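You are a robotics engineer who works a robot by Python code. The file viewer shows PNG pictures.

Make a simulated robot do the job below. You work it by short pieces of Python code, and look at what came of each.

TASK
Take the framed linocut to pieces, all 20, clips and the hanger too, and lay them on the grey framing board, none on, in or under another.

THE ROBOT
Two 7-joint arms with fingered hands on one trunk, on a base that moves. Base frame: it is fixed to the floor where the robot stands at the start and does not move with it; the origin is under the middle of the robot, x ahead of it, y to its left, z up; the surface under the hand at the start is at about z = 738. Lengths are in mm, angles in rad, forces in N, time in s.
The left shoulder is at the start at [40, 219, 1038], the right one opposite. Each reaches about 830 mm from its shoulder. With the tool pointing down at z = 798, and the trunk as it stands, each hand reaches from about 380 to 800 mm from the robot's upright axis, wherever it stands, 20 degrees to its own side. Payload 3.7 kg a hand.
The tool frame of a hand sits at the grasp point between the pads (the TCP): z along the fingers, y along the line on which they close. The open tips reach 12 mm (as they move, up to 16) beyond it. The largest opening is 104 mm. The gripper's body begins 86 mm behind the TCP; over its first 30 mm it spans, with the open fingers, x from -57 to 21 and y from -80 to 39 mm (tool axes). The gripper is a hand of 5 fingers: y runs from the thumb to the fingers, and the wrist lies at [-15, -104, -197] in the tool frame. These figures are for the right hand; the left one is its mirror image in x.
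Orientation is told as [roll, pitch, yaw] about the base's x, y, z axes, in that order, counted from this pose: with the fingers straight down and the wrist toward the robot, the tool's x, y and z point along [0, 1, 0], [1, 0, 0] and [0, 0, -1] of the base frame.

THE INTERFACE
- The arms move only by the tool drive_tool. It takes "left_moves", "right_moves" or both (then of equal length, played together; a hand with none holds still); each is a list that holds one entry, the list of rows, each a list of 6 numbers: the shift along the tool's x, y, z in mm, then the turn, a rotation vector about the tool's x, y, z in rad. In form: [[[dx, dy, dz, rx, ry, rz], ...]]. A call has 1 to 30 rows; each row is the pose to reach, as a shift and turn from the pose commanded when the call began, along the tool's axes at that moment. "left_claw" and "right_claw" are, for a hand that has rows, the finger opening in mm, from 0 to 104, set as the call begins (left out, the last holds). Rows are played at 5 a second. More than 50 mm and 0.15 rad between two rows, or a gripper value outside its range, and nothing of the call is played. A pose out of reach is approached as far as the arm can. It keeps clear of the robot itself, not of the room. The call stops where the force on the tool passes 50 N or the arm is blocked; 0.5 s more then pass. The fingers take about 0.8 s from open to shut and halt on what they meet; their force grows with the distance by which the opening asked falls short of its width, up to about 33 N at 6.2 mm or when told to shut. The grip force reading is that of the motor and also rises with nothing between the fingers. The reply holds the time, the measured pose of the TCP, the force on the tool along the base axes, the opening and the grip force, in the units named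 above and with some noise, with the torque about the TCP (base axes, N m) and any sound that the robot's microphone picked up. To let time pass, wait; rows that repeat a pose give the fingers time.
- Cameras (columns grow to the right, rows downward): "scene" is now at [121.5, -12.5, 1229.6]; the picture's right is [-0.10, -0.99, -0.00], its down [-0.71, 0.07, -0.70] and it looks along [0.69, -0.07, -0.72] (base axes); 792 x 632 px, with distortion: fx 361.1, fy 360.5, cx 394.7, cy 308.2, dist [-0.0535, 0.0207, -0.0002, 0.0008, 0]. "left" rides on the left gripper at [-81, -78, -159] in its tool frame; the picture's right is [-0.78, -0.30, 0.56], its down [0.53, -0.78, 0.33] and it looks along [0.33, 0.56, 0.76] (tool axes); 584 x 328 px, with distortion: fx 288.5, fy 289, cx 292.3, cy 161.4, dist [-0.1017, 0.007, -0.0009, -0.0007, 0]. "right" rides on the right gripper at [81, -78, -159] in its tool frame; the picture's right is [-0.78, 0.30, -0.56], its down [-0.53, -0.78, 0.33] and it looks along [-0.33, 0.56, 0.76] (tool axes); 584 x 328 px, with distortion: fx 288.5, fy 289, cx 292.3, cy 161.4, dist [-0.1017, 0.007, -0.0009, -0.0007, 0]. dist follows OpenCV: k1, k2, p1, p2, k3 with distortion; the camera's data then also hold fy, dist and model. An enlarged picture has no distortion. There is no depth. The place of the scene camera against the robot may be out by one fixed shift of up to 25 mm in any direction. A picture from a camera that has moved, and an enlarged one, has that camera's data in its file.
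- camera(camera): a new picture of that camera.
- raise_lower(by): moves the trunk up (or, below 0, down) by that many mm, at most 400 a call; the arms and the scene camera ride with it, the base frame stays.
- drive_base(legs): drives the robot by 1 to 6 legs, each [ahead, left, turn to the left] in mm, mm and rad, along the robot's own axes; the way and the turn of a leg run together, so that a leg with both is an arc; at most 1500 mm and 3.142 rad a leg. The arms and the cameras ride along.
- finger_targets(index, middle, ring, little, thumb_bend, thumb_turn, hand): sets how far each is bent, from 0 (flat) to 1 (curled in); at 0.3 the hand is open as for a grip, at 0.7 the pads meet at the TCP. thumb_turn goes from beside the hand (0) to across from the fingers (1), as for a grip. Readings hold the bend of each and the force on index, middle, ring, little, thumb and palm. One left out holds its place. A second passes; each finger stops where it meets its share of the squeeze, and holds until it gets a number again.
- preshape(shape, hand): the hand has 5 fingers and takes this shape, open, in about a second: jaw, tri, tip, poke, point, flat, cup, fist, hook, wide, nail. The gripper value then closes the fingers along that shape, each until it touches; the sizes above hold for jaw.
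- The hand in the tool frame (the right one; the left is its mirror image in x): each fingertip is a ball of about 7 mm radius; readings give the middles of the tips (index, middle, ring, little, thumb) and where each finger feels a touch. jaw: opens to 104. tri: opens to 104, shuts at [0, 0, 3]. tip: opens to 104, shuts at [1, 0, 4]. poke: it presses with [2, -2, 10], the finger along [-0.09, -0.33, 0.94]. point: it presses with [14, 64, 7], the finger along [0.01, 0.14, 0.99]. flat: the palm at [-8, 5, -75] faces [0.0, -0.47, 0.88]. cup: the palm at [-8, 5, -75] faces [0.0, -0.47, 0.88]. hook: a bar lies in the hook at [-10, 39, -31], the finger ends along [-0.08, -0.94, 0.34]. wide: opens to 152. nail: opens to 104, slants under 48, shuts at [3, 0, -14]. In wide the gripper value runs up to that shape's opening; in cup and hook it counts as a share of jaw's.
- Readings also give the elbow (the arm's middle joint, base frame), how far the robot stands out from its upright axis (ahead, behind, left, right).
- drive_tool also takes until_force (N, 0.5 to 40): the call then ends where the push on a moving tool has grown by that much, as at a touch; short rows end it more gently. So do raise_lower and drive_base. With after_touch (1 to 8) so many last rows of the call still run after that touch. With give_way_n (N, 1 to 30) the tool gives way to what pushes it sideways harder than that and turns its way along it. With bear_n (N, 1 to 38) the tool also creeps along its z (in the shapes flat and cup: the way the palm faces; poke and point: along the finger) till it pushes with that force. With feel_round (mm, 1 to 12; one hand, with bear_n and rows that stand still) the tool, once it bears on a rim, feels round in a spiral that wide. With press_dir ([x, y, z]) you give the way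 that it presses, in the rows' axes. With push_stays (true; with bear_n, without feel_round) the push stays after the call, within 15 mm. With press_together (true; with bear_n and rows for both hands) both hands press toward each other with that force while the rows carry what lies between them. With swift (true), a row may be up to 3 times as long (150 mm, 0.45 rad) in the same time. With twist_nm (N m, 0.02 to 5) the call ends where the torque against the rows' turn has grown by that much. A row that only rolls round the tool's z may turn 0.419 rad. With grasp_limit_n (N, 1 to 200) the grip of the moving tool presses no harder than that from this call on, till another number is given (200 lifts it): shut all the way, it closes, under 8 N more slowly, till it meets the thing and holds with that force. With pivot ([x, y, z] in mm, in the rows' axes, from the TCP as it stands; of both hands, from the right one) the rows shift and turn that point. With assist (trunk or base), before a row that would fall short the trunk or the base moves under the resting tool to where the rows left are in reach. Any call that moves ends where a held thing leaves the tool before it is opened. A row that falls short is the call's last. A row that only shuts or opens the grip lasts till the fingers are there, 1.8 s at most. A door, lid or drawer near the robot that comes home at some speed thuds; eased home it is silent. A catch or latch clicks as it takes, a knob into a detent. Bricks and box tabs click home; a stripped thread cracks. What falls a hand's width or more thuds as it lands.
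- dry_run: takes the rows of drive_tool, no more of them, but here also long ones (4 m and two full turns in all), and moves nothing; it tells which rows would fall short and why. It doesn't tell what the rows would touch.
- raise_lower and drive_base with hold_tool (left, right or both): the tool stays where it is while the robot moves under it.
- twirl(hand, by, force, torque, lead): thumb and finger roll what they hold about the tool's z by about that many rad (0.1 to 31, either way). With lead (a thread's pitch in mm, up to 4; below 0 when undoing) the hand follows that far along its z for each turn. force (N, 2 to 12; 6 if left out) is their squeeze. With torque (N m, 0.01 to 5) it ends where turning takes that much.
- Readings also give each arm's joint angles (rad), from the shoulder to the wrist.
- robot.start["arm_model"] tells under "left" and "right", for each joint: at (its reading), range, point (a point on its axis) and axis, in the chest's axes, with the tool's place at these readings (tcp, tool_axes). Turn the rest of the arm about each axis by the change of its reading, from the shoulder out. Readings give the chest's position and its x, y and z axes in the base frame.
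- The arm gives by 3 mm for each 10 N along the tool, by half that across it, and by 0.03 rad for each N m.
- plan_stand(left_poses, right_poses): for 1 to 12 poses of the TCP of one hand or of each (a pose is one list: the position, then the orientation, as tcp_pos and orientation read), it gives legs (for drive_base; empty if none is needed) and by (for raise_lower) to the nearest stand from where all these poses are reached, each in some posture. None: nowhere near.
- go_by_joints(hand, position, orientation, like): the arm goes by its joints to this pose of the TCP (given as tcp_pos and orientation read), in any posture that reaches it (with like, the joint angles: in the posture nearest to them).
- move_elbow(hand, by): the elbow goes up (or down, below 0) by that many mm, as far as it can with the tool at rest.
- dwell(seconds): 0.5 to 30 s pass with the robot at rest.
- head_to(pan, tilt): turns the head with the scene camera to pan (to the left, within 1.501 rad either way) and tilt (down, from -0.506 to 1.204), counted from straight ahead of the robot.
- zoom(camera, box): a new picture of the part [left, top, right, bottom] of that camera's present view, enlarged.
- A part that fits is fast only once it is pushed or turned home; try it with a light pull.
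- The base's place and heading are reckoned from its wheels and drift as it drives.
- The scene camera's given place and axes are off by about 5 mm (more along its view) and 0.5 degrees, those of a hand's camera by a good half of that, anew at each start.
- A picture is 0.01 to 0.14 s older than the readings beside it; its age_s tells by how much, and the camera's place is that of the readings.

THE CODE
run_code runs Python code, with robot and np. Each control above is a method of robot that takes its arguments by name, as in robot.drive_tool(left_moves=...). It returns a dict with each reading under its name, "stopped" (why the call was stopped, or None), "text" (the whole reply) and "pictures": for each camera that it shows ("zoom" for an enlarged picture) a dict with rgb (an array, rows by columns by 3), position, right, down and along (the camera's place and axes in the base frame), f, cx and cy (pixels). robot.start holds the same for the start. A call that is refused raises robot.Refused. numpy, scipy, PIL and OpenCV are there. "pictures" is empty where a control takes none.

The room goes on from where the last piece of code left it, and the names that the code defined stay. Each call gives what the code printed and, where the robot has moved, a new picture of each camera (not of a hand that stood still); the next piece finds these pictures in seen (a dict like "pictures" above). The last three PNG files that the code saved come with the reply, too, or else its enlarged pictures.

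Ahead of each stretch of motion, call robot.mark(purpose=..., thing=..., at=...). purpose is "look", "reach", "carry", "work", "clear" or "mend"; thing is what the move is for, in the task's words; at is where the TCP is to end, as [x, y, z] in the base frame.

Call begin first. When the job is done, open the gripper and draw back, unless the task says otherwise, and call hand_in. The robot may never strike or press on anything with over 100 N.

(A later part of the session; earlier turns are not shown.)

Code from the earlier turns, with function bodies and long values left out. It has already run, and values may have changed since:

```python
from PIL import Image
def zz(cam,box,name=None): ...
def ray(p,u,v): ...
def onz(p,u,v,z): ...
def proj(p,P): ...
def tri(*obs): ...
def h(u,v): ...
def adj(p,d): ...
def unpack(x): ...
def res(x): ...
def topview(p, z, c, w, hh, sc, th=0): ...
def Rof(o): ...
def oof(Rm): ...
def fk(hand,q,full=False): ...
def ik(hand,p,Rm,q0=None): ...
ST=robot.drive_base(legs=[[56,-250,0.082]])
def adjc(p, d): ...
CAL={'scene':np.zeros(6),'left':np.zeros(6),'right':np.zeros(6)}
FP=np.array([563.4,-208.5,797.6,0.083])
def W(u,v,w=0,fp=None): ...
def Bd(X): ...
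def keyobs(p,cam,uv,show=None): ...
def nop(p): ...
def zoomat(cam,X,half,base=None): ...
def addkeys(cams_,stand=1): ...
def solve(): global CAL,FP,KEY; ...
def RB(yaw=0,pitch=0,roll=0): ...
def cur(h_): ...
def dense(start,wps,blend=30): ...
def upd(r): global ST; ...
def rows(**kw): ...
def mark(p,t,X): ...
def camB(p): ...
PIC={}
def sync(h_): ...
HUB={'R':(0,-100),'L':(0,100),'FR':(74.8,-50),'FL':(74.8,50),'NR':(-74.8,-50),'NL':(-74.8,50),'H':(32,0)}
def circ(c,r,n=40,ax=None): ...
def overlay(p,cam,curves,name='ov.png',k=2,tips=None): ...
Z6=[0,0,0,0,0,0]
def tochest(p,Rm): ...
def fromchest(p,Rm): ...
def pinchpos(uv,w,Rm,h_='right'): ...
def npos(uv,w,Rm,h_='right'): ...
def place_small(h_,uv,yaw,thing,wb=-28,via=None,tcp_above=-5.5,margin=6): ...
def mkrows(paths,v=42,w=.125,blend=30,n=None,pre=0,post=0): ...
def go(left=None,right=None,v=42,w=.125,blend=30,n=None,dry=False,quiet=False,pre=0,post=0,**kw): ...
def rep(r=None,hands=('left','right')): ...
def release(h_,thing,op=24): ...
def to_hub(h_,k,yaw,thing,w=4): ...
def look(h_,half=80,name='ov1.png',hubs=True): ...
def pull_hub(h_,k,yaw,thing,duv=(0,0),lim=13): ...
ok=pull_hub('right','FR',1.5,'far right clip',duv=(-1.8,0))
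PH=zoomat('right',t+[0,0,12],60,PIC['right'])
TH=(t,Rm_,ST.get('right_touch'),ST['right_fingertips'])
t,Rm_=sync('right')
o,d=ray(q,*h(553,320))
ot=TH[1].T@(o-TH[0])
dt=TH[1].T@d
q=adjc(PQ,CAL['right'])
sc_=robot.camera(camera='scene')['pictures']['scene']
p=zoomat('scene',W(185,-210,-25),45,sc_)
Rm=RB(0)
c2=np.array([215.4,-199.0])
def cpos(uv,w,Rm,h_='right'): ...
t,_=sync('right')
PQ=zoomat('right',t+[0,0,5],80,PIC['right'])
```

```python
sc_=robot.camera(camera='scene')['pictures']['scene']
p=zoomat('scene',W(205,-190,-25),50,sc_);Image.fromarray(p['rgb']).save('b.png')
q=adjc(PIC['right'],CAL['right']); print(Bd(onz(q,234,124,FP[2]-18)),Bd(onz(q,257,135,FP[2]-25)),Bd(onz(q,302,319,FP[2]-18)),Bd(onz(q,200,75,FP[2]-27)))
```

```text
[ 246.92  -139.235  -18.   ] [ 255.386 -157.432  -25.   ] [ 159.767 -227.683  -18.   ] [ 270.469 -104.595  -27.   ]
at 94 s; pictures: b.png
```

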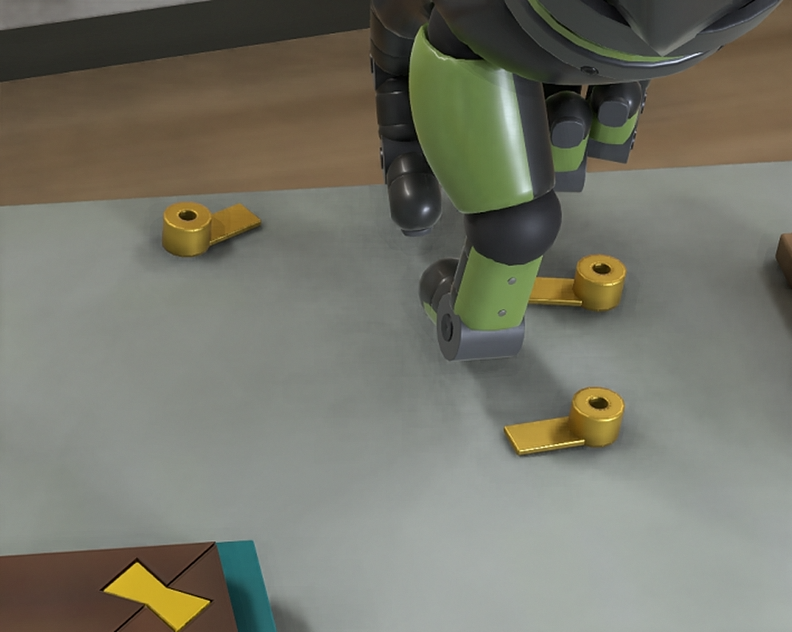

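```python
tl,_=sync('left'); tr,_=sync('right'); Rr=RB(.8); Rl=RB(-.1)
mark('reach','left clip',npos(HUB['L'],-5.5,Rl,'left'))
go(left=[(tl+[0,0,25],None),(npos(HUB['L'],34,Rl,'left'),Rl)],right=[(tr+[0,0,55],None),(npos((-12,-58),35,Rr),Rr),(npos((-12,-58),3,Rr),Rr)],blend=35,left_claw=40)
upd(robot.preshape(shape='nail',hand='left'))
sync('left');sync('right')
go(left=[(npos(HUB['L'],20,Rl,'left'),Rl)],n=5,left_claw=24)
sync('right')
mark('work','frame (hold it down)',npos((-12,-58),-6,Rr))
go(right=[(npos((-12,-58),-10,Rr),Rr)],v=3,until_force=3)
rows(right_moves=[[Z6]*4],bear_n=10,push_stays=True)
sync('left')
mark('reach','left clip',npos(HUB['L'],-5.5,Rl,'left'))
go(left=[(npos(HUB['L'],4,Rl,'left'),Rl)],v=12)
look('left'); print(ST['left_fingertips'])
addkeys(['left','right'])
```

```text
t 97.2 stopped: 
  left uvw [  0.8 102.7  28.9] rpy [ 0.003  0.011 -0.098] F [-0.2, -0.4, -1.2] T [0.02, 0.01, 0.01] open 38.7 g 0.0 [0.0, 0.1, 0.1, 0.1, 0.0, 0.0] 
  right uvw [ -9.7 -59.4   1.1] rpy [-0.002  0.001  0.796] F [0.6, 0.0, -0.4] T [0.0, 0.02, 0.0] open 24.1 g 0.1 [0.0, 0.0, 0.0, 0.1, 0.0, 0.0] 
t 100.8 stopped: 
  left uvw [  2.8 104.7  18.5] rpy [ 0.004  0.003 -0.1  ] F [0.2, 0.2, 0.2] T [-0.03, 0.02, -0.03] open 29.1 g 0.1 [0.0, 0.0, 0.0, 0.0, 0.0, 0.0] 
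t 102.4 stopped: stopped in row 5 (right hand): the force on the tool changed by as much as was asked; the 
  right uvw [ -9.6 -58.3  -8.5] rpy [ 0.002 -0.005  0.797] F [-0.6, -1.2, 1.7] T [0.03, 0.02, 0.0] open 24.1 g 0.1 [1.2, 0.0, 0.0, 0.0, 0.0, 0.1] [[5.9, 15.3, -7.2], None, None, None, None]
t 103.5 stopped: 
  right uvw [ -8.  -57.7  -8.8] rpy [ 0.005 -0.011  0.797] F [-0.9, 0.2, 11.6] T [0.01, 0.03, 0.01] open 24.2 g 0.1 [6.4, 0.0, 0.1, 0.0, 5.0, 0.1] [[5.6, 14.8, -7.2], None, None, None, [0.3, -20.8, -7.7]]
  > right_mean force: [-0.15, -0.14, 7.29]
t 104.6 stopped: 
  left uvw [  2.7 104.4   4.2] rpy [ 0.004  0.003 -0.1  ] F [-0.6, 0.0, -0.7] T [0.02, -0.01, 0.03] open 24.1 g 0.0 [0.1, 0.1, 0.0, 0.0, 0.1, 0.0] 
[[-2.9, 19.5, -13.8], [9.6, -3.1, -46.8], [25.0, -7.4, -55.4], [36.0, -7.6, -62.7], [-3.1, -19.9, -15.9]]
1 left kFL (array([308.692, 133.768]), np.float64(97.32))
1 right kFL (array([285.821,  99.858]), np.float64(213.08))
1 right kFR None
at 105 s; pictures: scene, right, left, ov1.png
```

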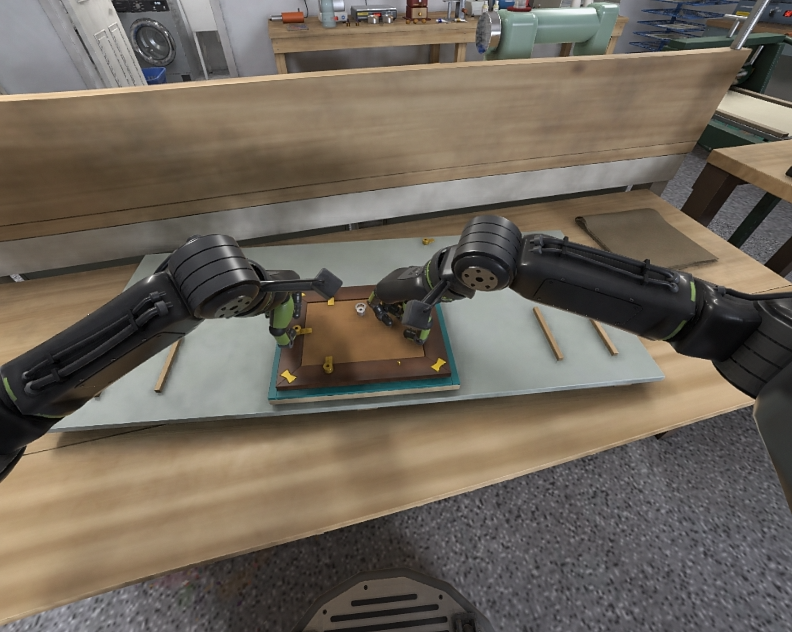

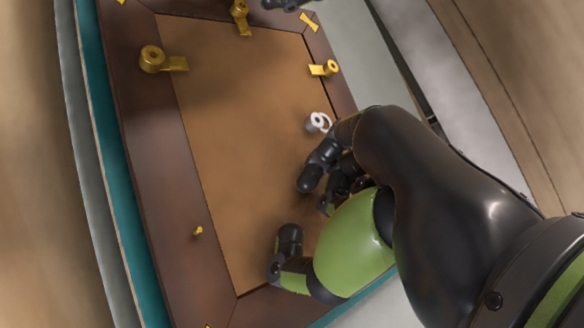

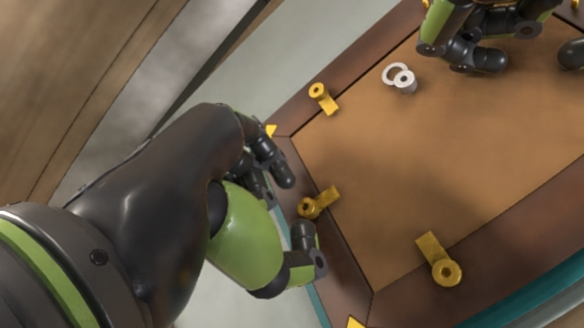

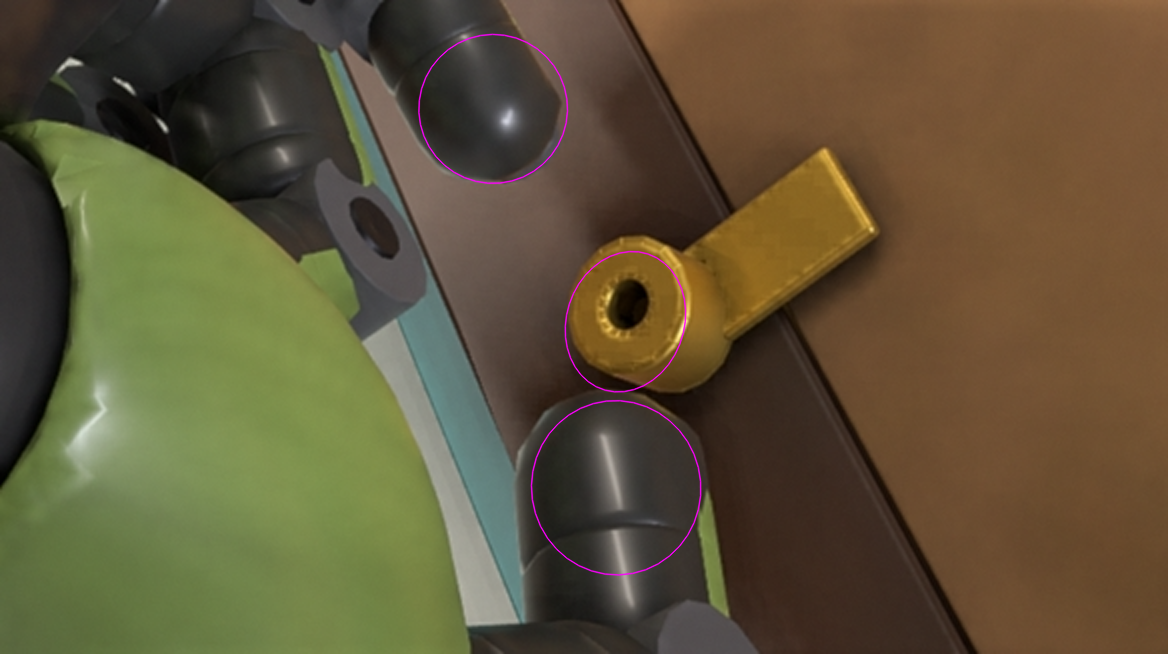

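```python
ok=pull_hub('left','L',-.1,'left clip',duv=(1,-1.3)); print(ok,ST['right_ft_force'])
t,Rm_=sync('left'); PH=zoomat('left',t+[0,0,12],60,PIC['left']); TH=(t,Rm_); Image.fromarray(PH['rgb']).resize((1168,654)).save('a.png')
if ok:
    place_small('left',(200,188),-.1,'left clip',wb=-26.5,margin=7)
    if ST['left_opening']>4:
        release('left','left clip')
        to_hub('left','FL',-1.5,'far left clip')
look('left')
```

```text
t 106.4 stopped: stopped in row 6 (left hand): the force on the tool changed by as much as was asked; the c
  left uvw [  1.7 102.1  -7.2] rpy [-0.003 -0.003 -0.1  ] F [0.3, -0.2, 0.5] T [-0.01, -0.01, -0.02] open 23.7 g 0.0 [1.2, 0.0, 0.0, 0.0, 0.0, 0.1] [[-6.1, 15.1, -6.5], None, None, None, None]
down [  2.085 102.937  -5.85 ]
t 108.9 stopped: 
  left uvw [  2.5 102.4  -7. ] rpy [-0.003 -0.005 -0.099] F [0.9, 2.5, 3.1] T [-0.04, -0.07, 0.01] open 7.1 g 25.2 [23.2, 0.0, 0.1, 0.0, 19.4, 0.1] [[-2.7, 6.1, -8.1], None, None, None, [-5.5, -7.0, -12.3]]
  > left_mean force: [1.01, 1.51, 3.01]
t 110.8 stopped: 
  left uvw [  1.5 101.8   5.8] rpy [-0.001 -0.003 -0.099] F [0.8, 0.6, 0.8] T [0.01, 0.01, 0.0] open 6.5 g 24.5 [20.8, 0.1, 0.0, 0.1, 20.1, 0.0] [[-3.5, 4.6, -9.2], None, None, None, [-4.8, -7.5, -10.3]]
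  > heard: pop
True [-0.7, -0.3, 10.4]
t 113.3 stopped: 
  left uvw [203.1 191.9 -26.7] rpy [-0.001 -0.003 -0.1  ] F [-0.1, -0.4, -1.1] T [0.03, 0.01, -0.01] open 6.9 g 10.9 [10.1, 0.1, 0.0, 0.0, 9.7, 0.1] [[-3.2, 5.5, -9.5], None, None, None, [-3.0, -8.3, -13.2]]
t 114.9 stopped: stopped in row 5 (left hand): the force on the tool changed by as much as was asked; the c
  left uvw [201.7 190.3 -35.4] rpy [-0.001 -0.003 -0.099] F [0.0, 0.7, 0.3] T [-0.04, 0.01, -0.03] open 7.0 g 16.7 [14.3, 0.0, 0.1, 0.0, 14.4, 0.1] [[-2.3, 5.4, -9.8], None, None, None, [-2.4, -7.4, -12.5]]
down at [202.032 188.441 -33.486]
t 120.0 stopped: 
  left uvw [76.8 52.4  1.6] rpy [ 0.001  0.002 -1.501] F [-0.1, -0.3, -0.1] T [-0.01, 0.03, 0.01] open 25.3 g 0.0 [0.1, 0.0, 0.1, 0.0, 0.0, 0.1] 
hover [74.41  51.384  1.156]
at 120 s; pictures: scene, left, a.png, ov1.png
```

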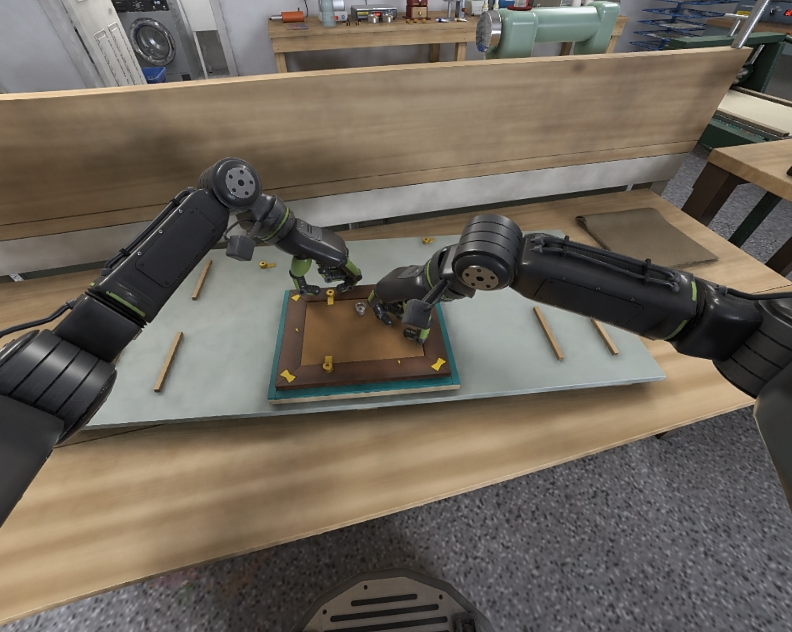

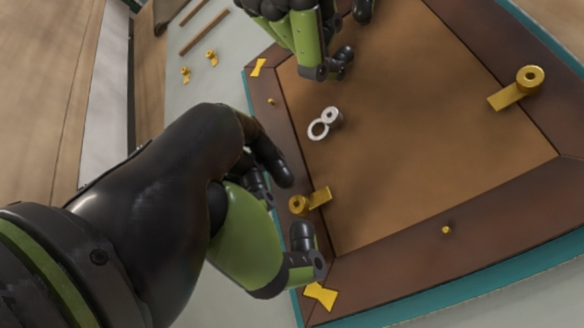

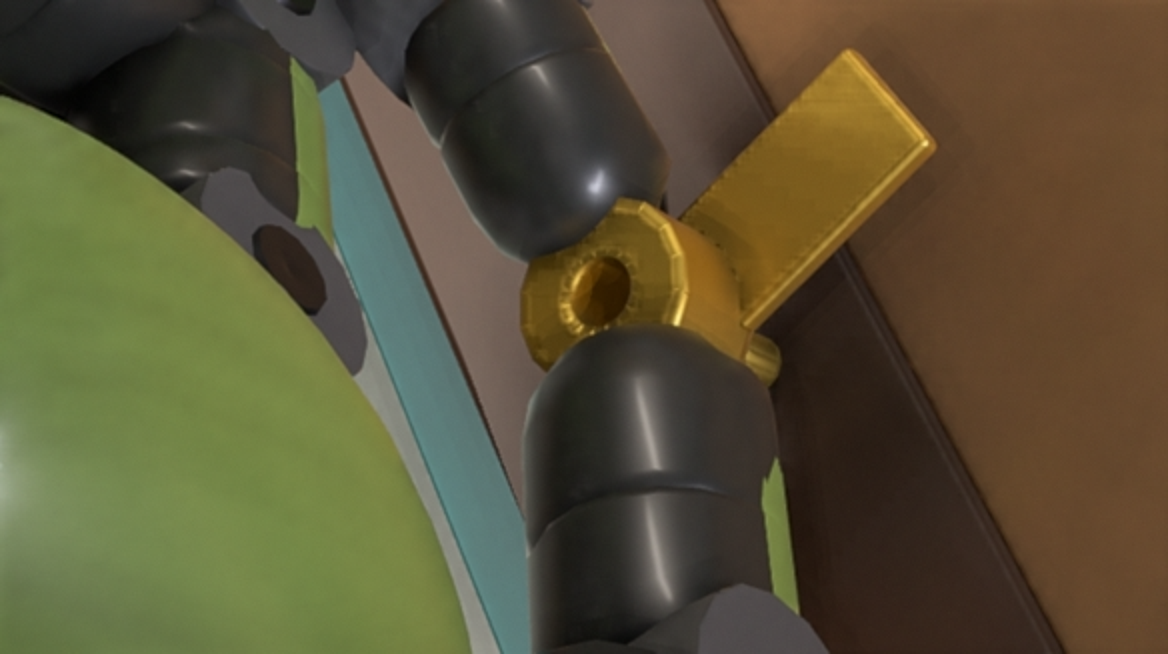

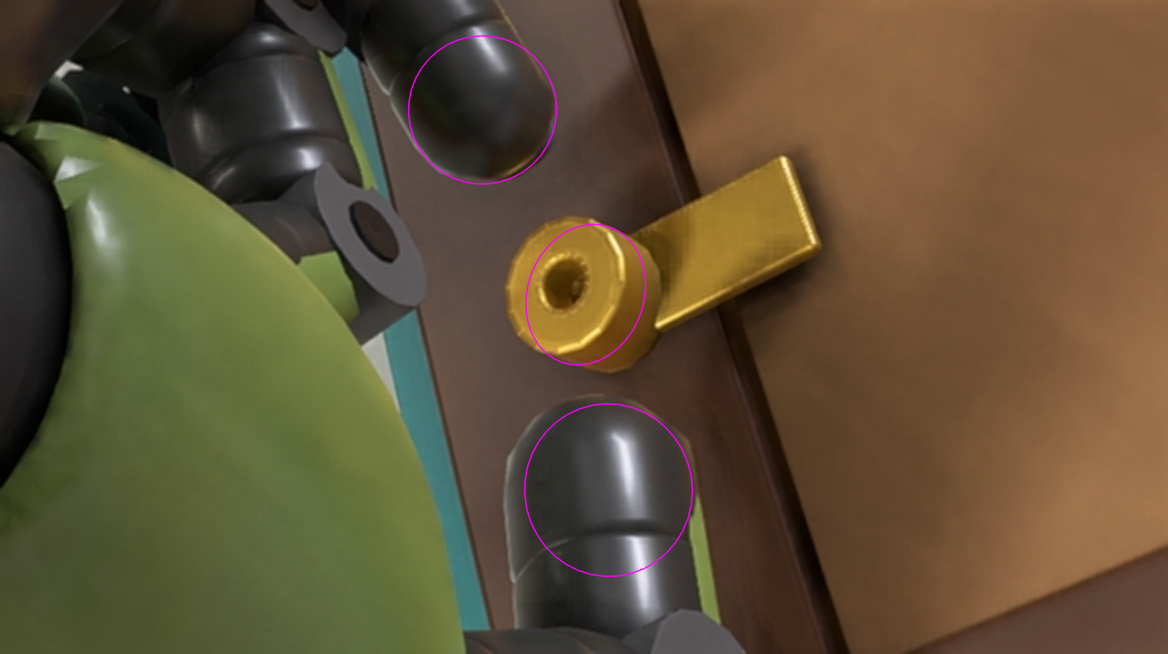

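```python
ok=pull_hub('left','FL',-1.5,'far left clip',duv=(.8,0)); print(ok,ST['right_ft_force'])
if ok:
    place_small('left',(200,143),-.1,'far left clip',wb=-26.5,margin=7)
    if ST['left_opening']>4:
        release('left','far left clip')
        to_hub('left','NL',-1.5,'near left clip')
look('left')
```

```text
t 121.8 stopped: stopped in row 5 (left hand): the force on the tool changed by as much as was asked; the c
  left uvw [79.4 49.7 -8.2] rpy [ 0.003  0.002 -1.499] F [0.8, -0.2, 1.1] T [0.0, 0.0, 0.02] open 24.5 g 0.0 [1.3, 0.0, 0.0, 0.0, 0.1, 0.0] [[-6.4, 15.5, -6.5], None, None, None, None]
down [79.205 50.016 -6.081]
t 124.5 stopped: 
  left uvw [79.3 49.7 -6.4] rpy [ 0.001  0.    -1.501] F [-1.7, -2.2, 3.5] T [-0.05, 0.01, 0.01] open 8.5 g 24.8 [21.0, 0.0, 0.1, 0.0, 20.9, 0.1] [[-4.8, 6.4, -9.3], None, None, None, [-2.3, -5.6, -11.4]]
  > left_mean force: [-1.9, -1.55, 3.57]
t 126.2 stopped: 
  left uvw [79.4 50.9  5.4] rpy [-0.     0.004 -1.501] F [-0.1, 0.0, 0.0] T [0.01, -0.02, -0.02] open 6.8 g 25.2 [19.2, 0.0, 0.0, 0.0, 19.9, 0.0] [[-3.6, 6.4, -10.1], None, None, None, [-3.4, -7.0, -10.2]]
  > heard: pop
True [0.3, -0.3, 9.0]
t 129.9 stopped: 
  left uvw [199.  145.2 -26.5] rpy [ 0.001  0.004 -0.102] F [1.2, -0.2, 0.2] T [0.01, 0.01, 0.01] open 6.7 g 24.9 [18.8, 0.1, 0.1, 0.1, 19.8, 0.0] [[-5.1, 6.2, -9.5], None, None, None, [-3.5, -6.3, -10.9]]
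t 131.6 stopped: stopped in row 6 (left hand): the force on the tool changed by as much as was asked; the c
  left uvw [201.3 146.8 -33.6] rpy [-0.001  0.    -0.096] F [-0.3, 0.2, 1.2] T [-0.04, 0.02, 0.0] open 7.0 g 25.1 [20.1, 0.0, 0.0, 0.0, 20.7, 0.1] [[-4.7, 5.1, -9.6], None, None, None, [-4.4, -6.9, -10.7]]
down at [200.949 146.241 -33.005]
t 136.6 stopped: 
  left uvw [-70.8  49.1   1. ] rpy [-0.001  0.001 -1.5  ] F [0.2, 0.3, -0.1] T [0.02, -0.04, -0.03] open 24.9 g 0.1 [0.0, 0.1, 0.0, 0.0, 0.1, 0.0] 
hover [-73.942  49.542   2.759]
at 137 s; pictures: scene, left, ov1.png
```

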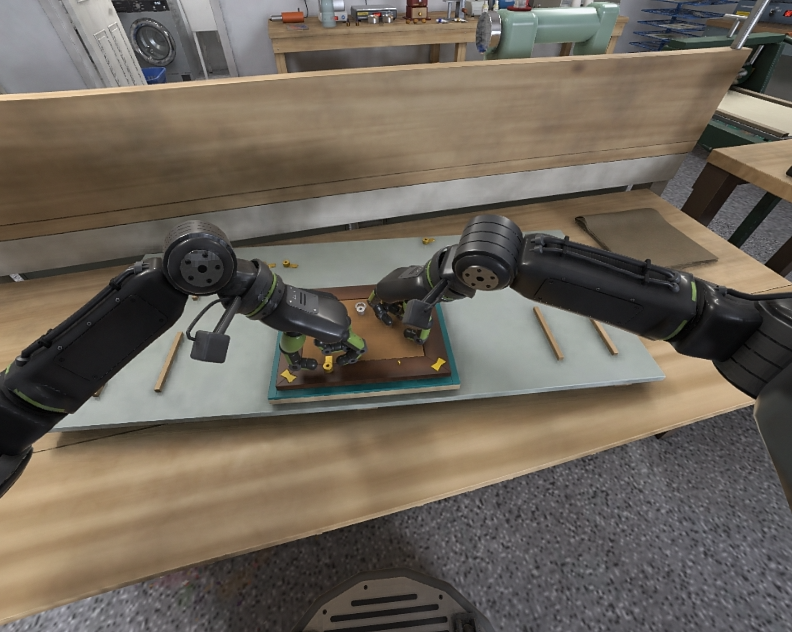

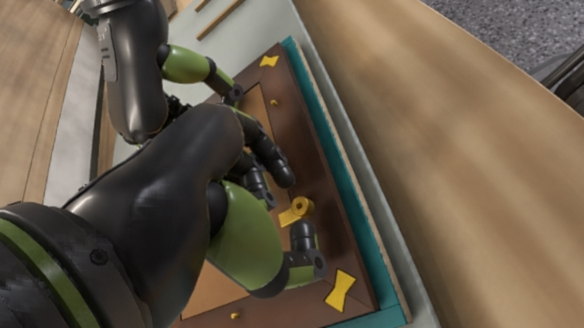

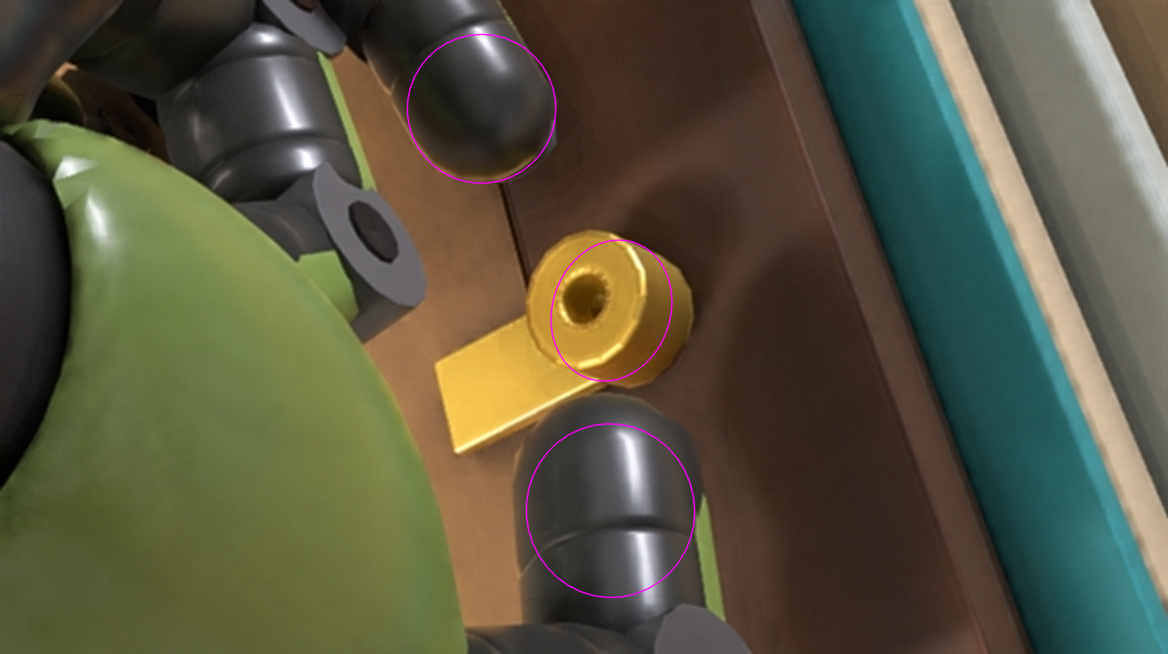

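```python
ok=pull_hub('left','NL',-1.5,'near left clip',duv=(1.2,0)); print(ok,ST['right_ft_force'])
if ok:
    place_small('left',(200,222),-.1,'near left clip',wb=-26.5,margin=7)
    if ST['left_opening']>4:
        release('left','near left clip')
t,_=sync('right'); p=zoomat('right',W(31,0,5),50,PIC['right']); overlay(p,'right',[circ(W(*HUB['H'],9),6.5)],'ov1.png')
```

```text
t 138.2 stopped: stopped in row 5 (left hand): the force on the tool changed by as much as was asked; the c
  left uvw [-70.3  50.   -7.7] rpy [-0.001  0.001 -1.499] F [0.2, -1.2, 1.3] T [-0.01, 0.02, 0.04] open 23.9 g 0.0 [1.4, 0.0, 0.1, 0.0, 0.0, 0.0] [[-5.9, 14.4, -7.0], None, None, None, None]
down [-71.321  49.789  -7.478]
t 140.6 stopped: 
  left uvw [-70.   49.5  -8.2] rpy [-0.001  0.    -1.499] F [-0.8, -2.5, 3.8] T [-0.07, 0.04, 0.0] open 8.9 g 25.0 [26.7, 0.1, 0.0, 0.0, 19.5, 0.0] [[-4.0, 8.0, -9.3], None, None, None, [-2.3, -6.2, -11.9]]
  > left_mean force: [-0.35, -1.15, 3.17]
t 142.5 stopped: 
  left uvw [-70.5  48.3   4.3] rpy [-0.001  0.001 -1.499] F [0.1, -0.3, -0.4] T [0.03, -0.04, -0.04] open 8.5 g 25.2 [19.9, 0.0, 0.1, 0.0, 19.9, 0.0] [[-3.4, 5.3, -9.9], None, None, None, [-2.4, -5.2, -10.7]]
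  > heard: pop
True [-0.6, -0.2, 9.9]
t 146.1 stopped: 
  left uvw [200.  226.6 -25.9] rpy [-0.005 -0.007 -0.1  ] F [-0.4, 0.7, -0.1] T [-0.03, 0.0, 0.03] open 8.0 g 11.8 [8.9, 0.1, 0.1, 0.0, 8.9, 0.0] [[-2.2, 5.7, -12.1], None, None, None, [-1.5, -7.6, -14.5]]
t 147.6 stopped: stopped in row 5 (left hand): the force on the tool changed by as much as was asked; the c
  left uvw [201.2 226.9 -35. ] rpy [-0.004 -0.003 -0.1  ] F [0.4, 0.9, 0.4] T [-0.01, 0.0, -0.04] open 7.2 g 20.6 [22.7, 0.0, 0.0, 0.0, 21.3, 0.1] [[-3.3, 6.2, -13.2], None, None, None, [-2.8, -5.9, -14.8]]
down at [200.23  224.956 -34.166]
at 149 s; pictures: scene, left, ov1.png
```

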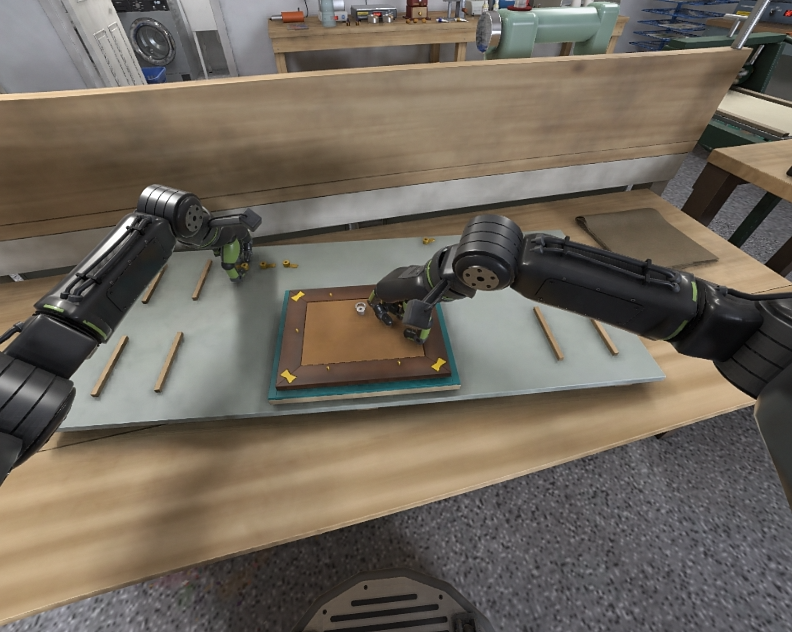

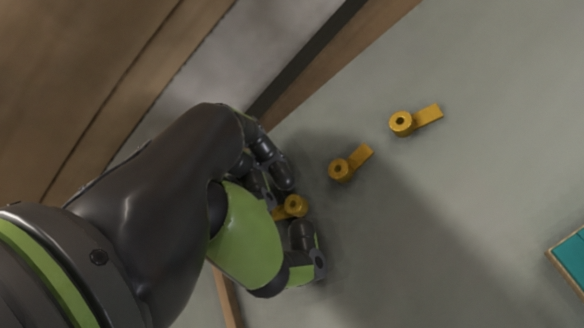

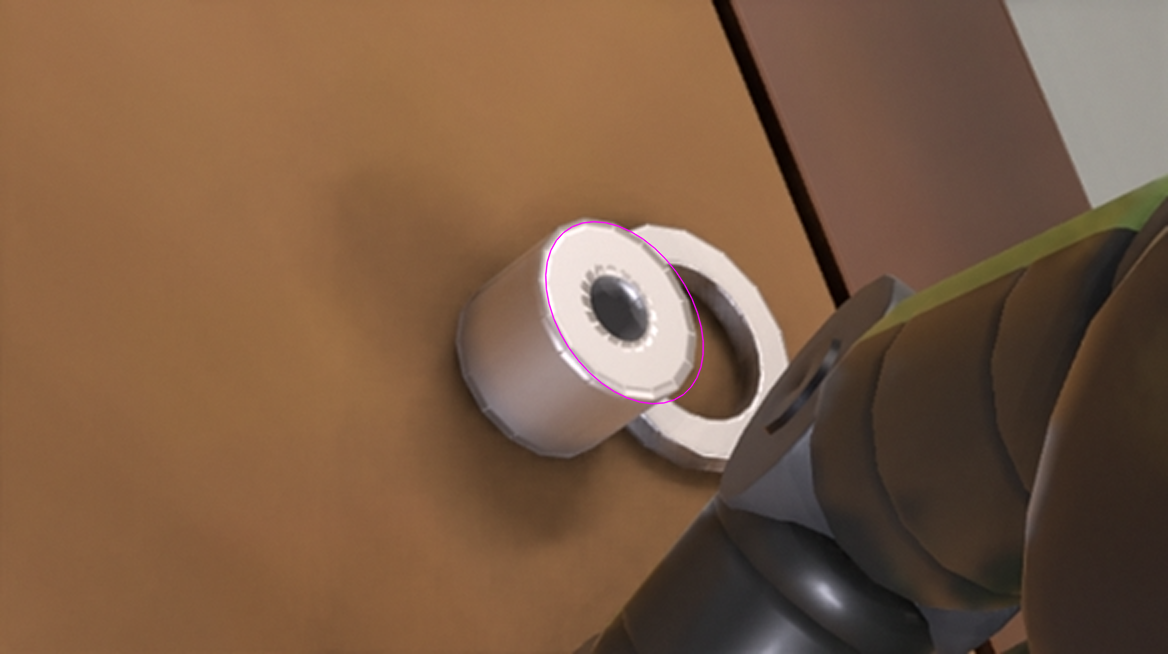

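```python
def np2(uv,w,Rm,h_='right'): return W(*uv,w)-Rm@np.array([3.1 if h_=='right' else -3.1,-.8,-5.8])
tl,_=sync('left'); tr,_=sync('right'); Rh=RB(.5,-.12); HH=np.array([31.3,-.8])
print(go(right=[(np2((213,0),-24,Rh),Rh)],dry=True))
mark('reach','hanger',np2(HH,1,Rh))
go(left=[(tl+[0,0,60],None),(W(90,230,75),RB(-.6))],right=[(tr+[0,0,28],None),(np2(HH,26,Rh),Rh),(np2(HH,12,Rh),Rh)],blend=20,v=30)
t,Rm_=sync('right'); print(Bd(t+Rm_@np.array([3.1,-.8,-5.8])))
look('right')
```

```text
every row is in reach
right fingertips at the last pose, as now bent (base frame): [[791.0, -175.0, 773.0], [775.0, -198.0, 804.0], [781.0, -214.0, 813.0], [786.0, -225.0, 819.0], [759.0, -196.0, 771.0]]
t 151.9 stopped: 
  left uvw [ 90.5 231.4  75.3] rpy [ 0.    -0.001 -0.597] F [0.9, -0.1, 0.1] T [-0.02, 0.02, 0.0] open 24.0 g 0.1 [0.0, 0.0, 0.0, 0.0, 0.0, 0.0] 
  right uvw [32.7 -1.1 -4. ] rpy [ 0.002 -0.105  0.505] F [0.1, 0.0, 0.2] T [-0.02, -0.01, 0.0] open 24.9 g 0.1 [0.0, 0.0, 0.0, 0.1, 0.0, 0.0] 
[28.692  0.586  4.735]
at 152 s; pictures: scene, right, left, ov1.png
```

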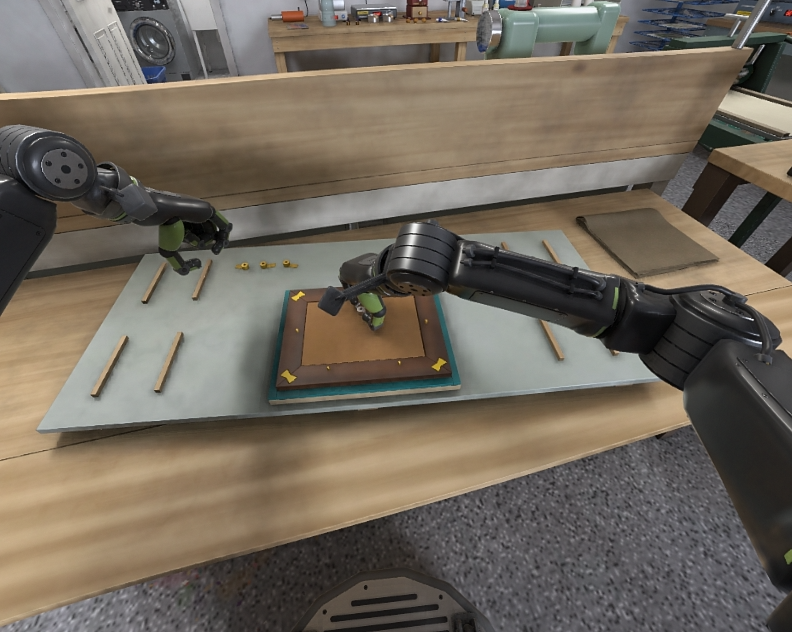

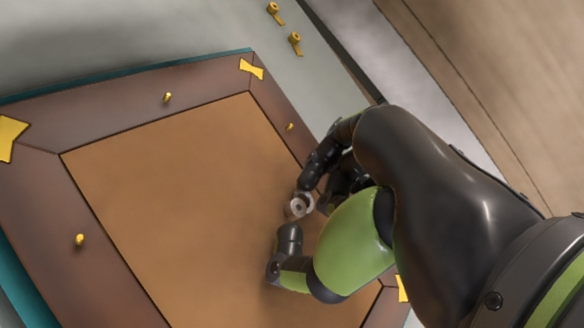

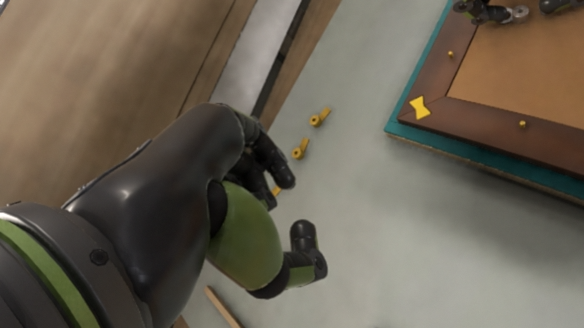

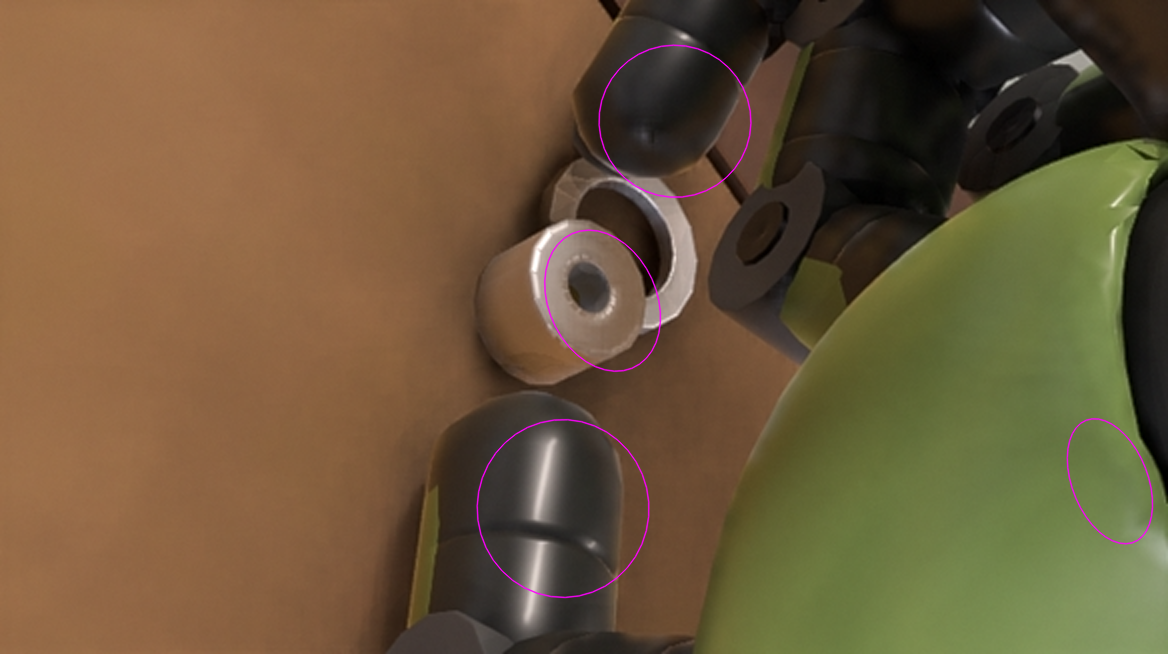

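```python
sync('right')
go(right=[(np2(HH,3,Rh),Rh),(np2(HH,-5,Rh),Rh)],v=2.5,blend=1,until_force=2)
t,Rm_=sync('right'); print(Bd(t+Rm_@np.array([3.1,-.8,-5.8])))
mark('carry','backing board',np2((213,0),-24,Rh))
rows(right_moves=[[Z6]*4],right_claw=0,bear_n=3,grasp_limit_n=25)
t,Rm_=sync('right'); print(Bd(t+Rm_@np.array([3.1,-.8,-5.8]))); GB=(t.copy(),Rm_.copy())
if ST['right_opening']>4:
    go(right=[(t+[0,0,20],None)],v=3,until_force=7)
look('right',hubs=False)
sync('left');p=zoomat('left',W(0,30,10),110,PIC['left']);Image.fromarray(p['rgb']).resize((1168,654)).save('b.png')
p=zz('scene',[260,250,470,417]);Image.fromarray(p['rgb']).save('c.png')
```

```text
t 153.2 stopped: stopped in row 4 (right hand): the force on the tool changed by as much as was asked; the 
  right uvw [35.7 -2.7 -5.9] rpy [-0.002 -0.123  0.503] F [0.3, 0.3, 1.0] T [0.0, 0.01, 0.02] open 24.9 g 0.0 [0.1, 0.0, 0.1, 0.0, 0.3, 0.0] [None, None, None, None, [-1.6, -21.9, -7.9]]
[30.887 -1.511  2.861]
t 155.8 stopped: 
  right uvw [36.  -3.  -6.3] rpy [-0.001 -0.123  0.503] F [0.8, -0.6, 2.1] T [-0.02, 0.03, -0.03] open 5.8 g 25.2 [21.4, 0.0, 0.0, 0.0, 20.7, 0.0] [[3.6, 4.4, -9.9], None, None, None, [2.8, -7.7, -8.6]]
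  > right_mean force: [0.39, -0.34, 3.46]
[33.485 -1.039  1.181]
t 157.6 stopped: 
  right uvw [37.8 -2.7 11.9] rpy [-0.002 -0.121  0.503] F [0.5, -0.6, -1.3] T [0.02, 0.02, 0.0] open 5.0 g 24.8 [20.3, 0.0, 0.1, 0.1, 20.4, 0.0] [[3.9, 3.9, -10.2], None, None, None, [2.4, -8.2, -9.6]]
at 158 s; pictures: scene, right, ov1.png, b.png, c.png
```

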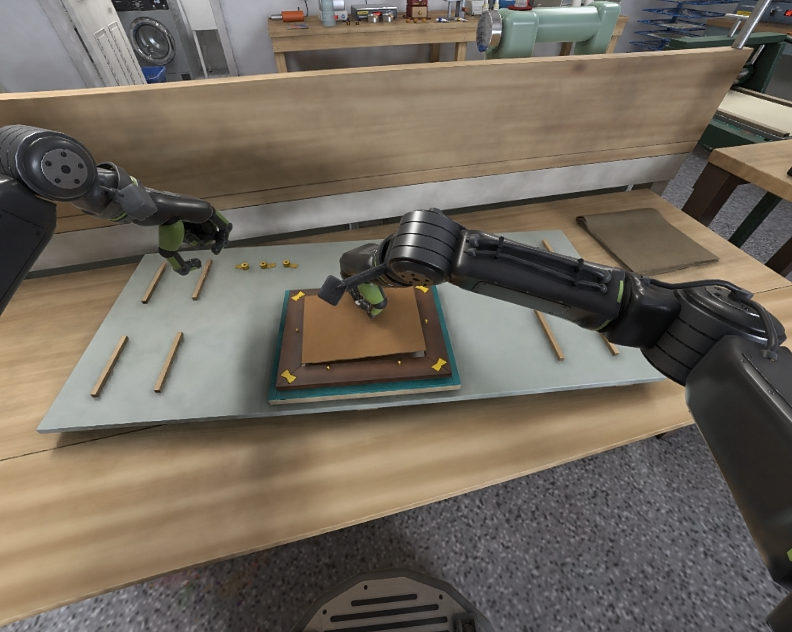

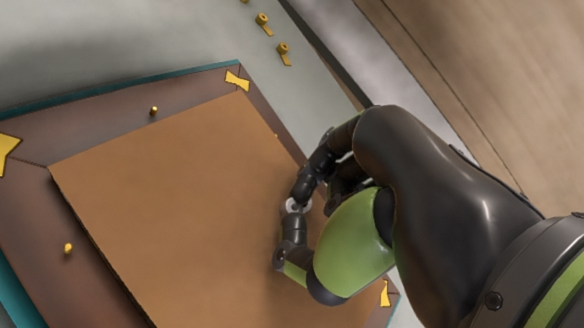

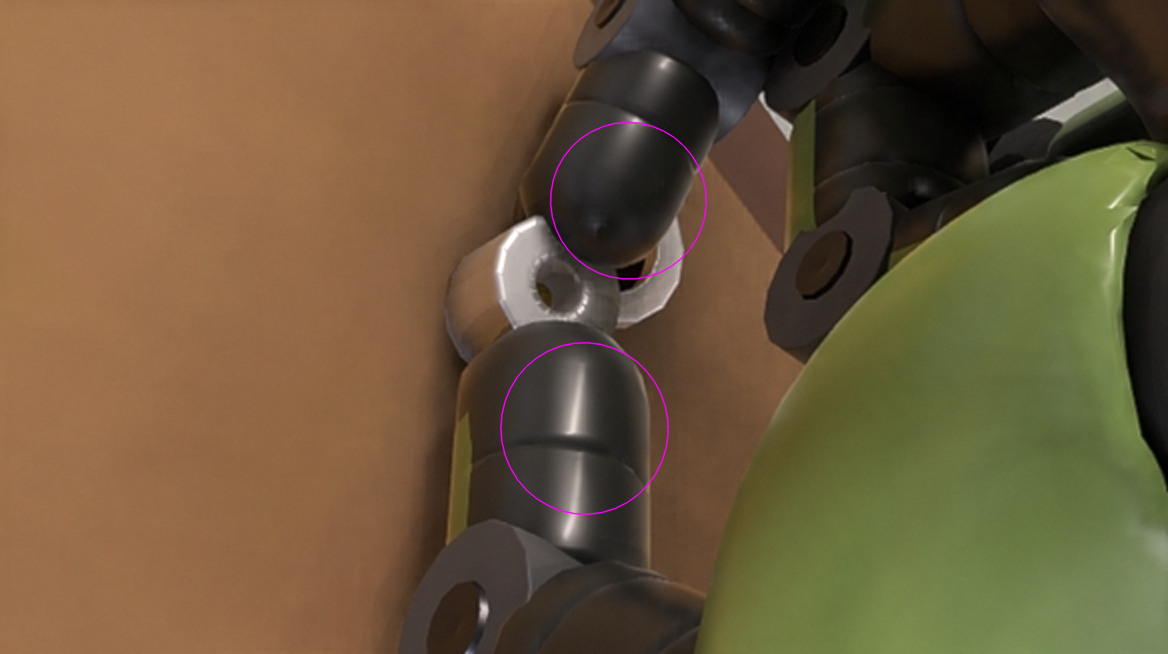

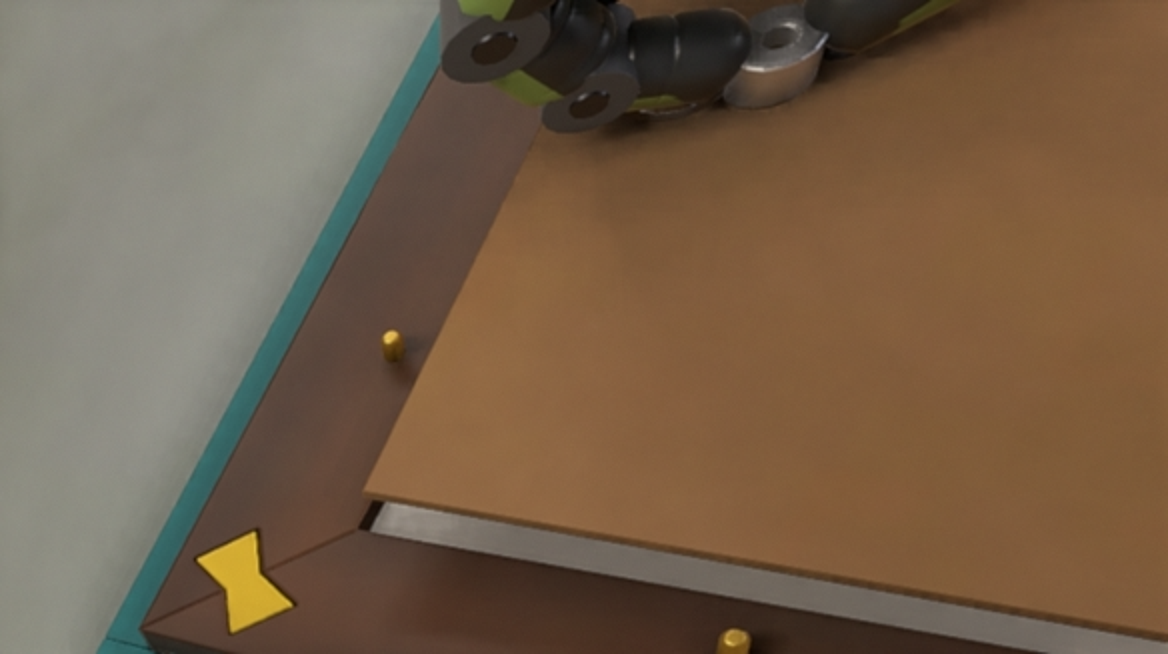

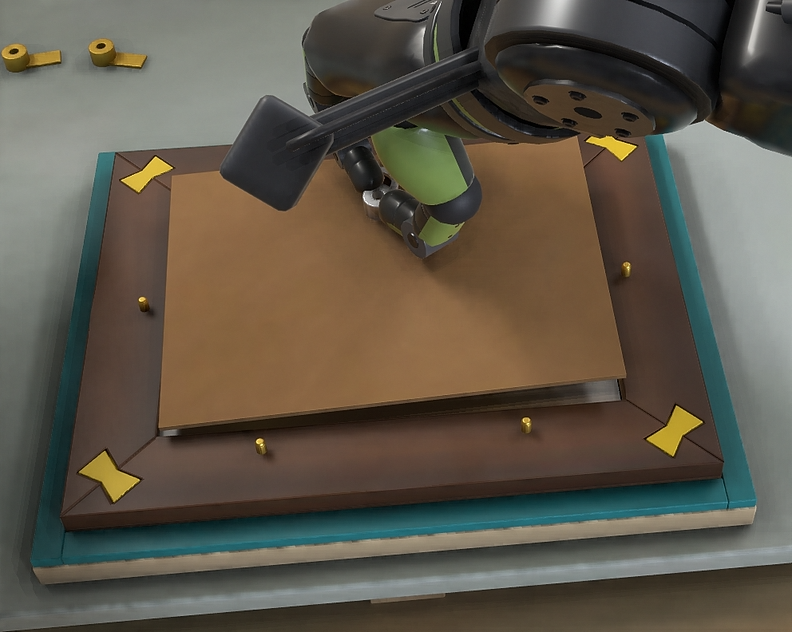

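```python
t,Rm_=sync('right')
go(right=[(t+[0,0,30],None)],v=15)
t,Rm_=sync('right');sync('left')
pl=zoomat('left',W(0,30,20),130,PIC['left']);Image.fromarray(pl['rgb']).resize((1168,654)).save('b.png')
ps=zz('scene',[260,240,470,407]);Image.fromarray(ps['rgb']).save('c.png')
```

```text
t 158.7 stopped: 
  right uvw [37.6 -1.7 41. ] rpy [-0.002 -0.121  0.503] F [0.8, -0.4, 0.2] T [-0.01, 0.0, 0.02] open 5.0 g 25.5 [20.2, 0.0, 0.1, 0.0, 20.3, 0.1] [[4.3, 3.5, -9.8], None, None, None, [3.5, -7.5, -9.7]]
at 159 s; pictures: scene, right, b.png, c.png
```

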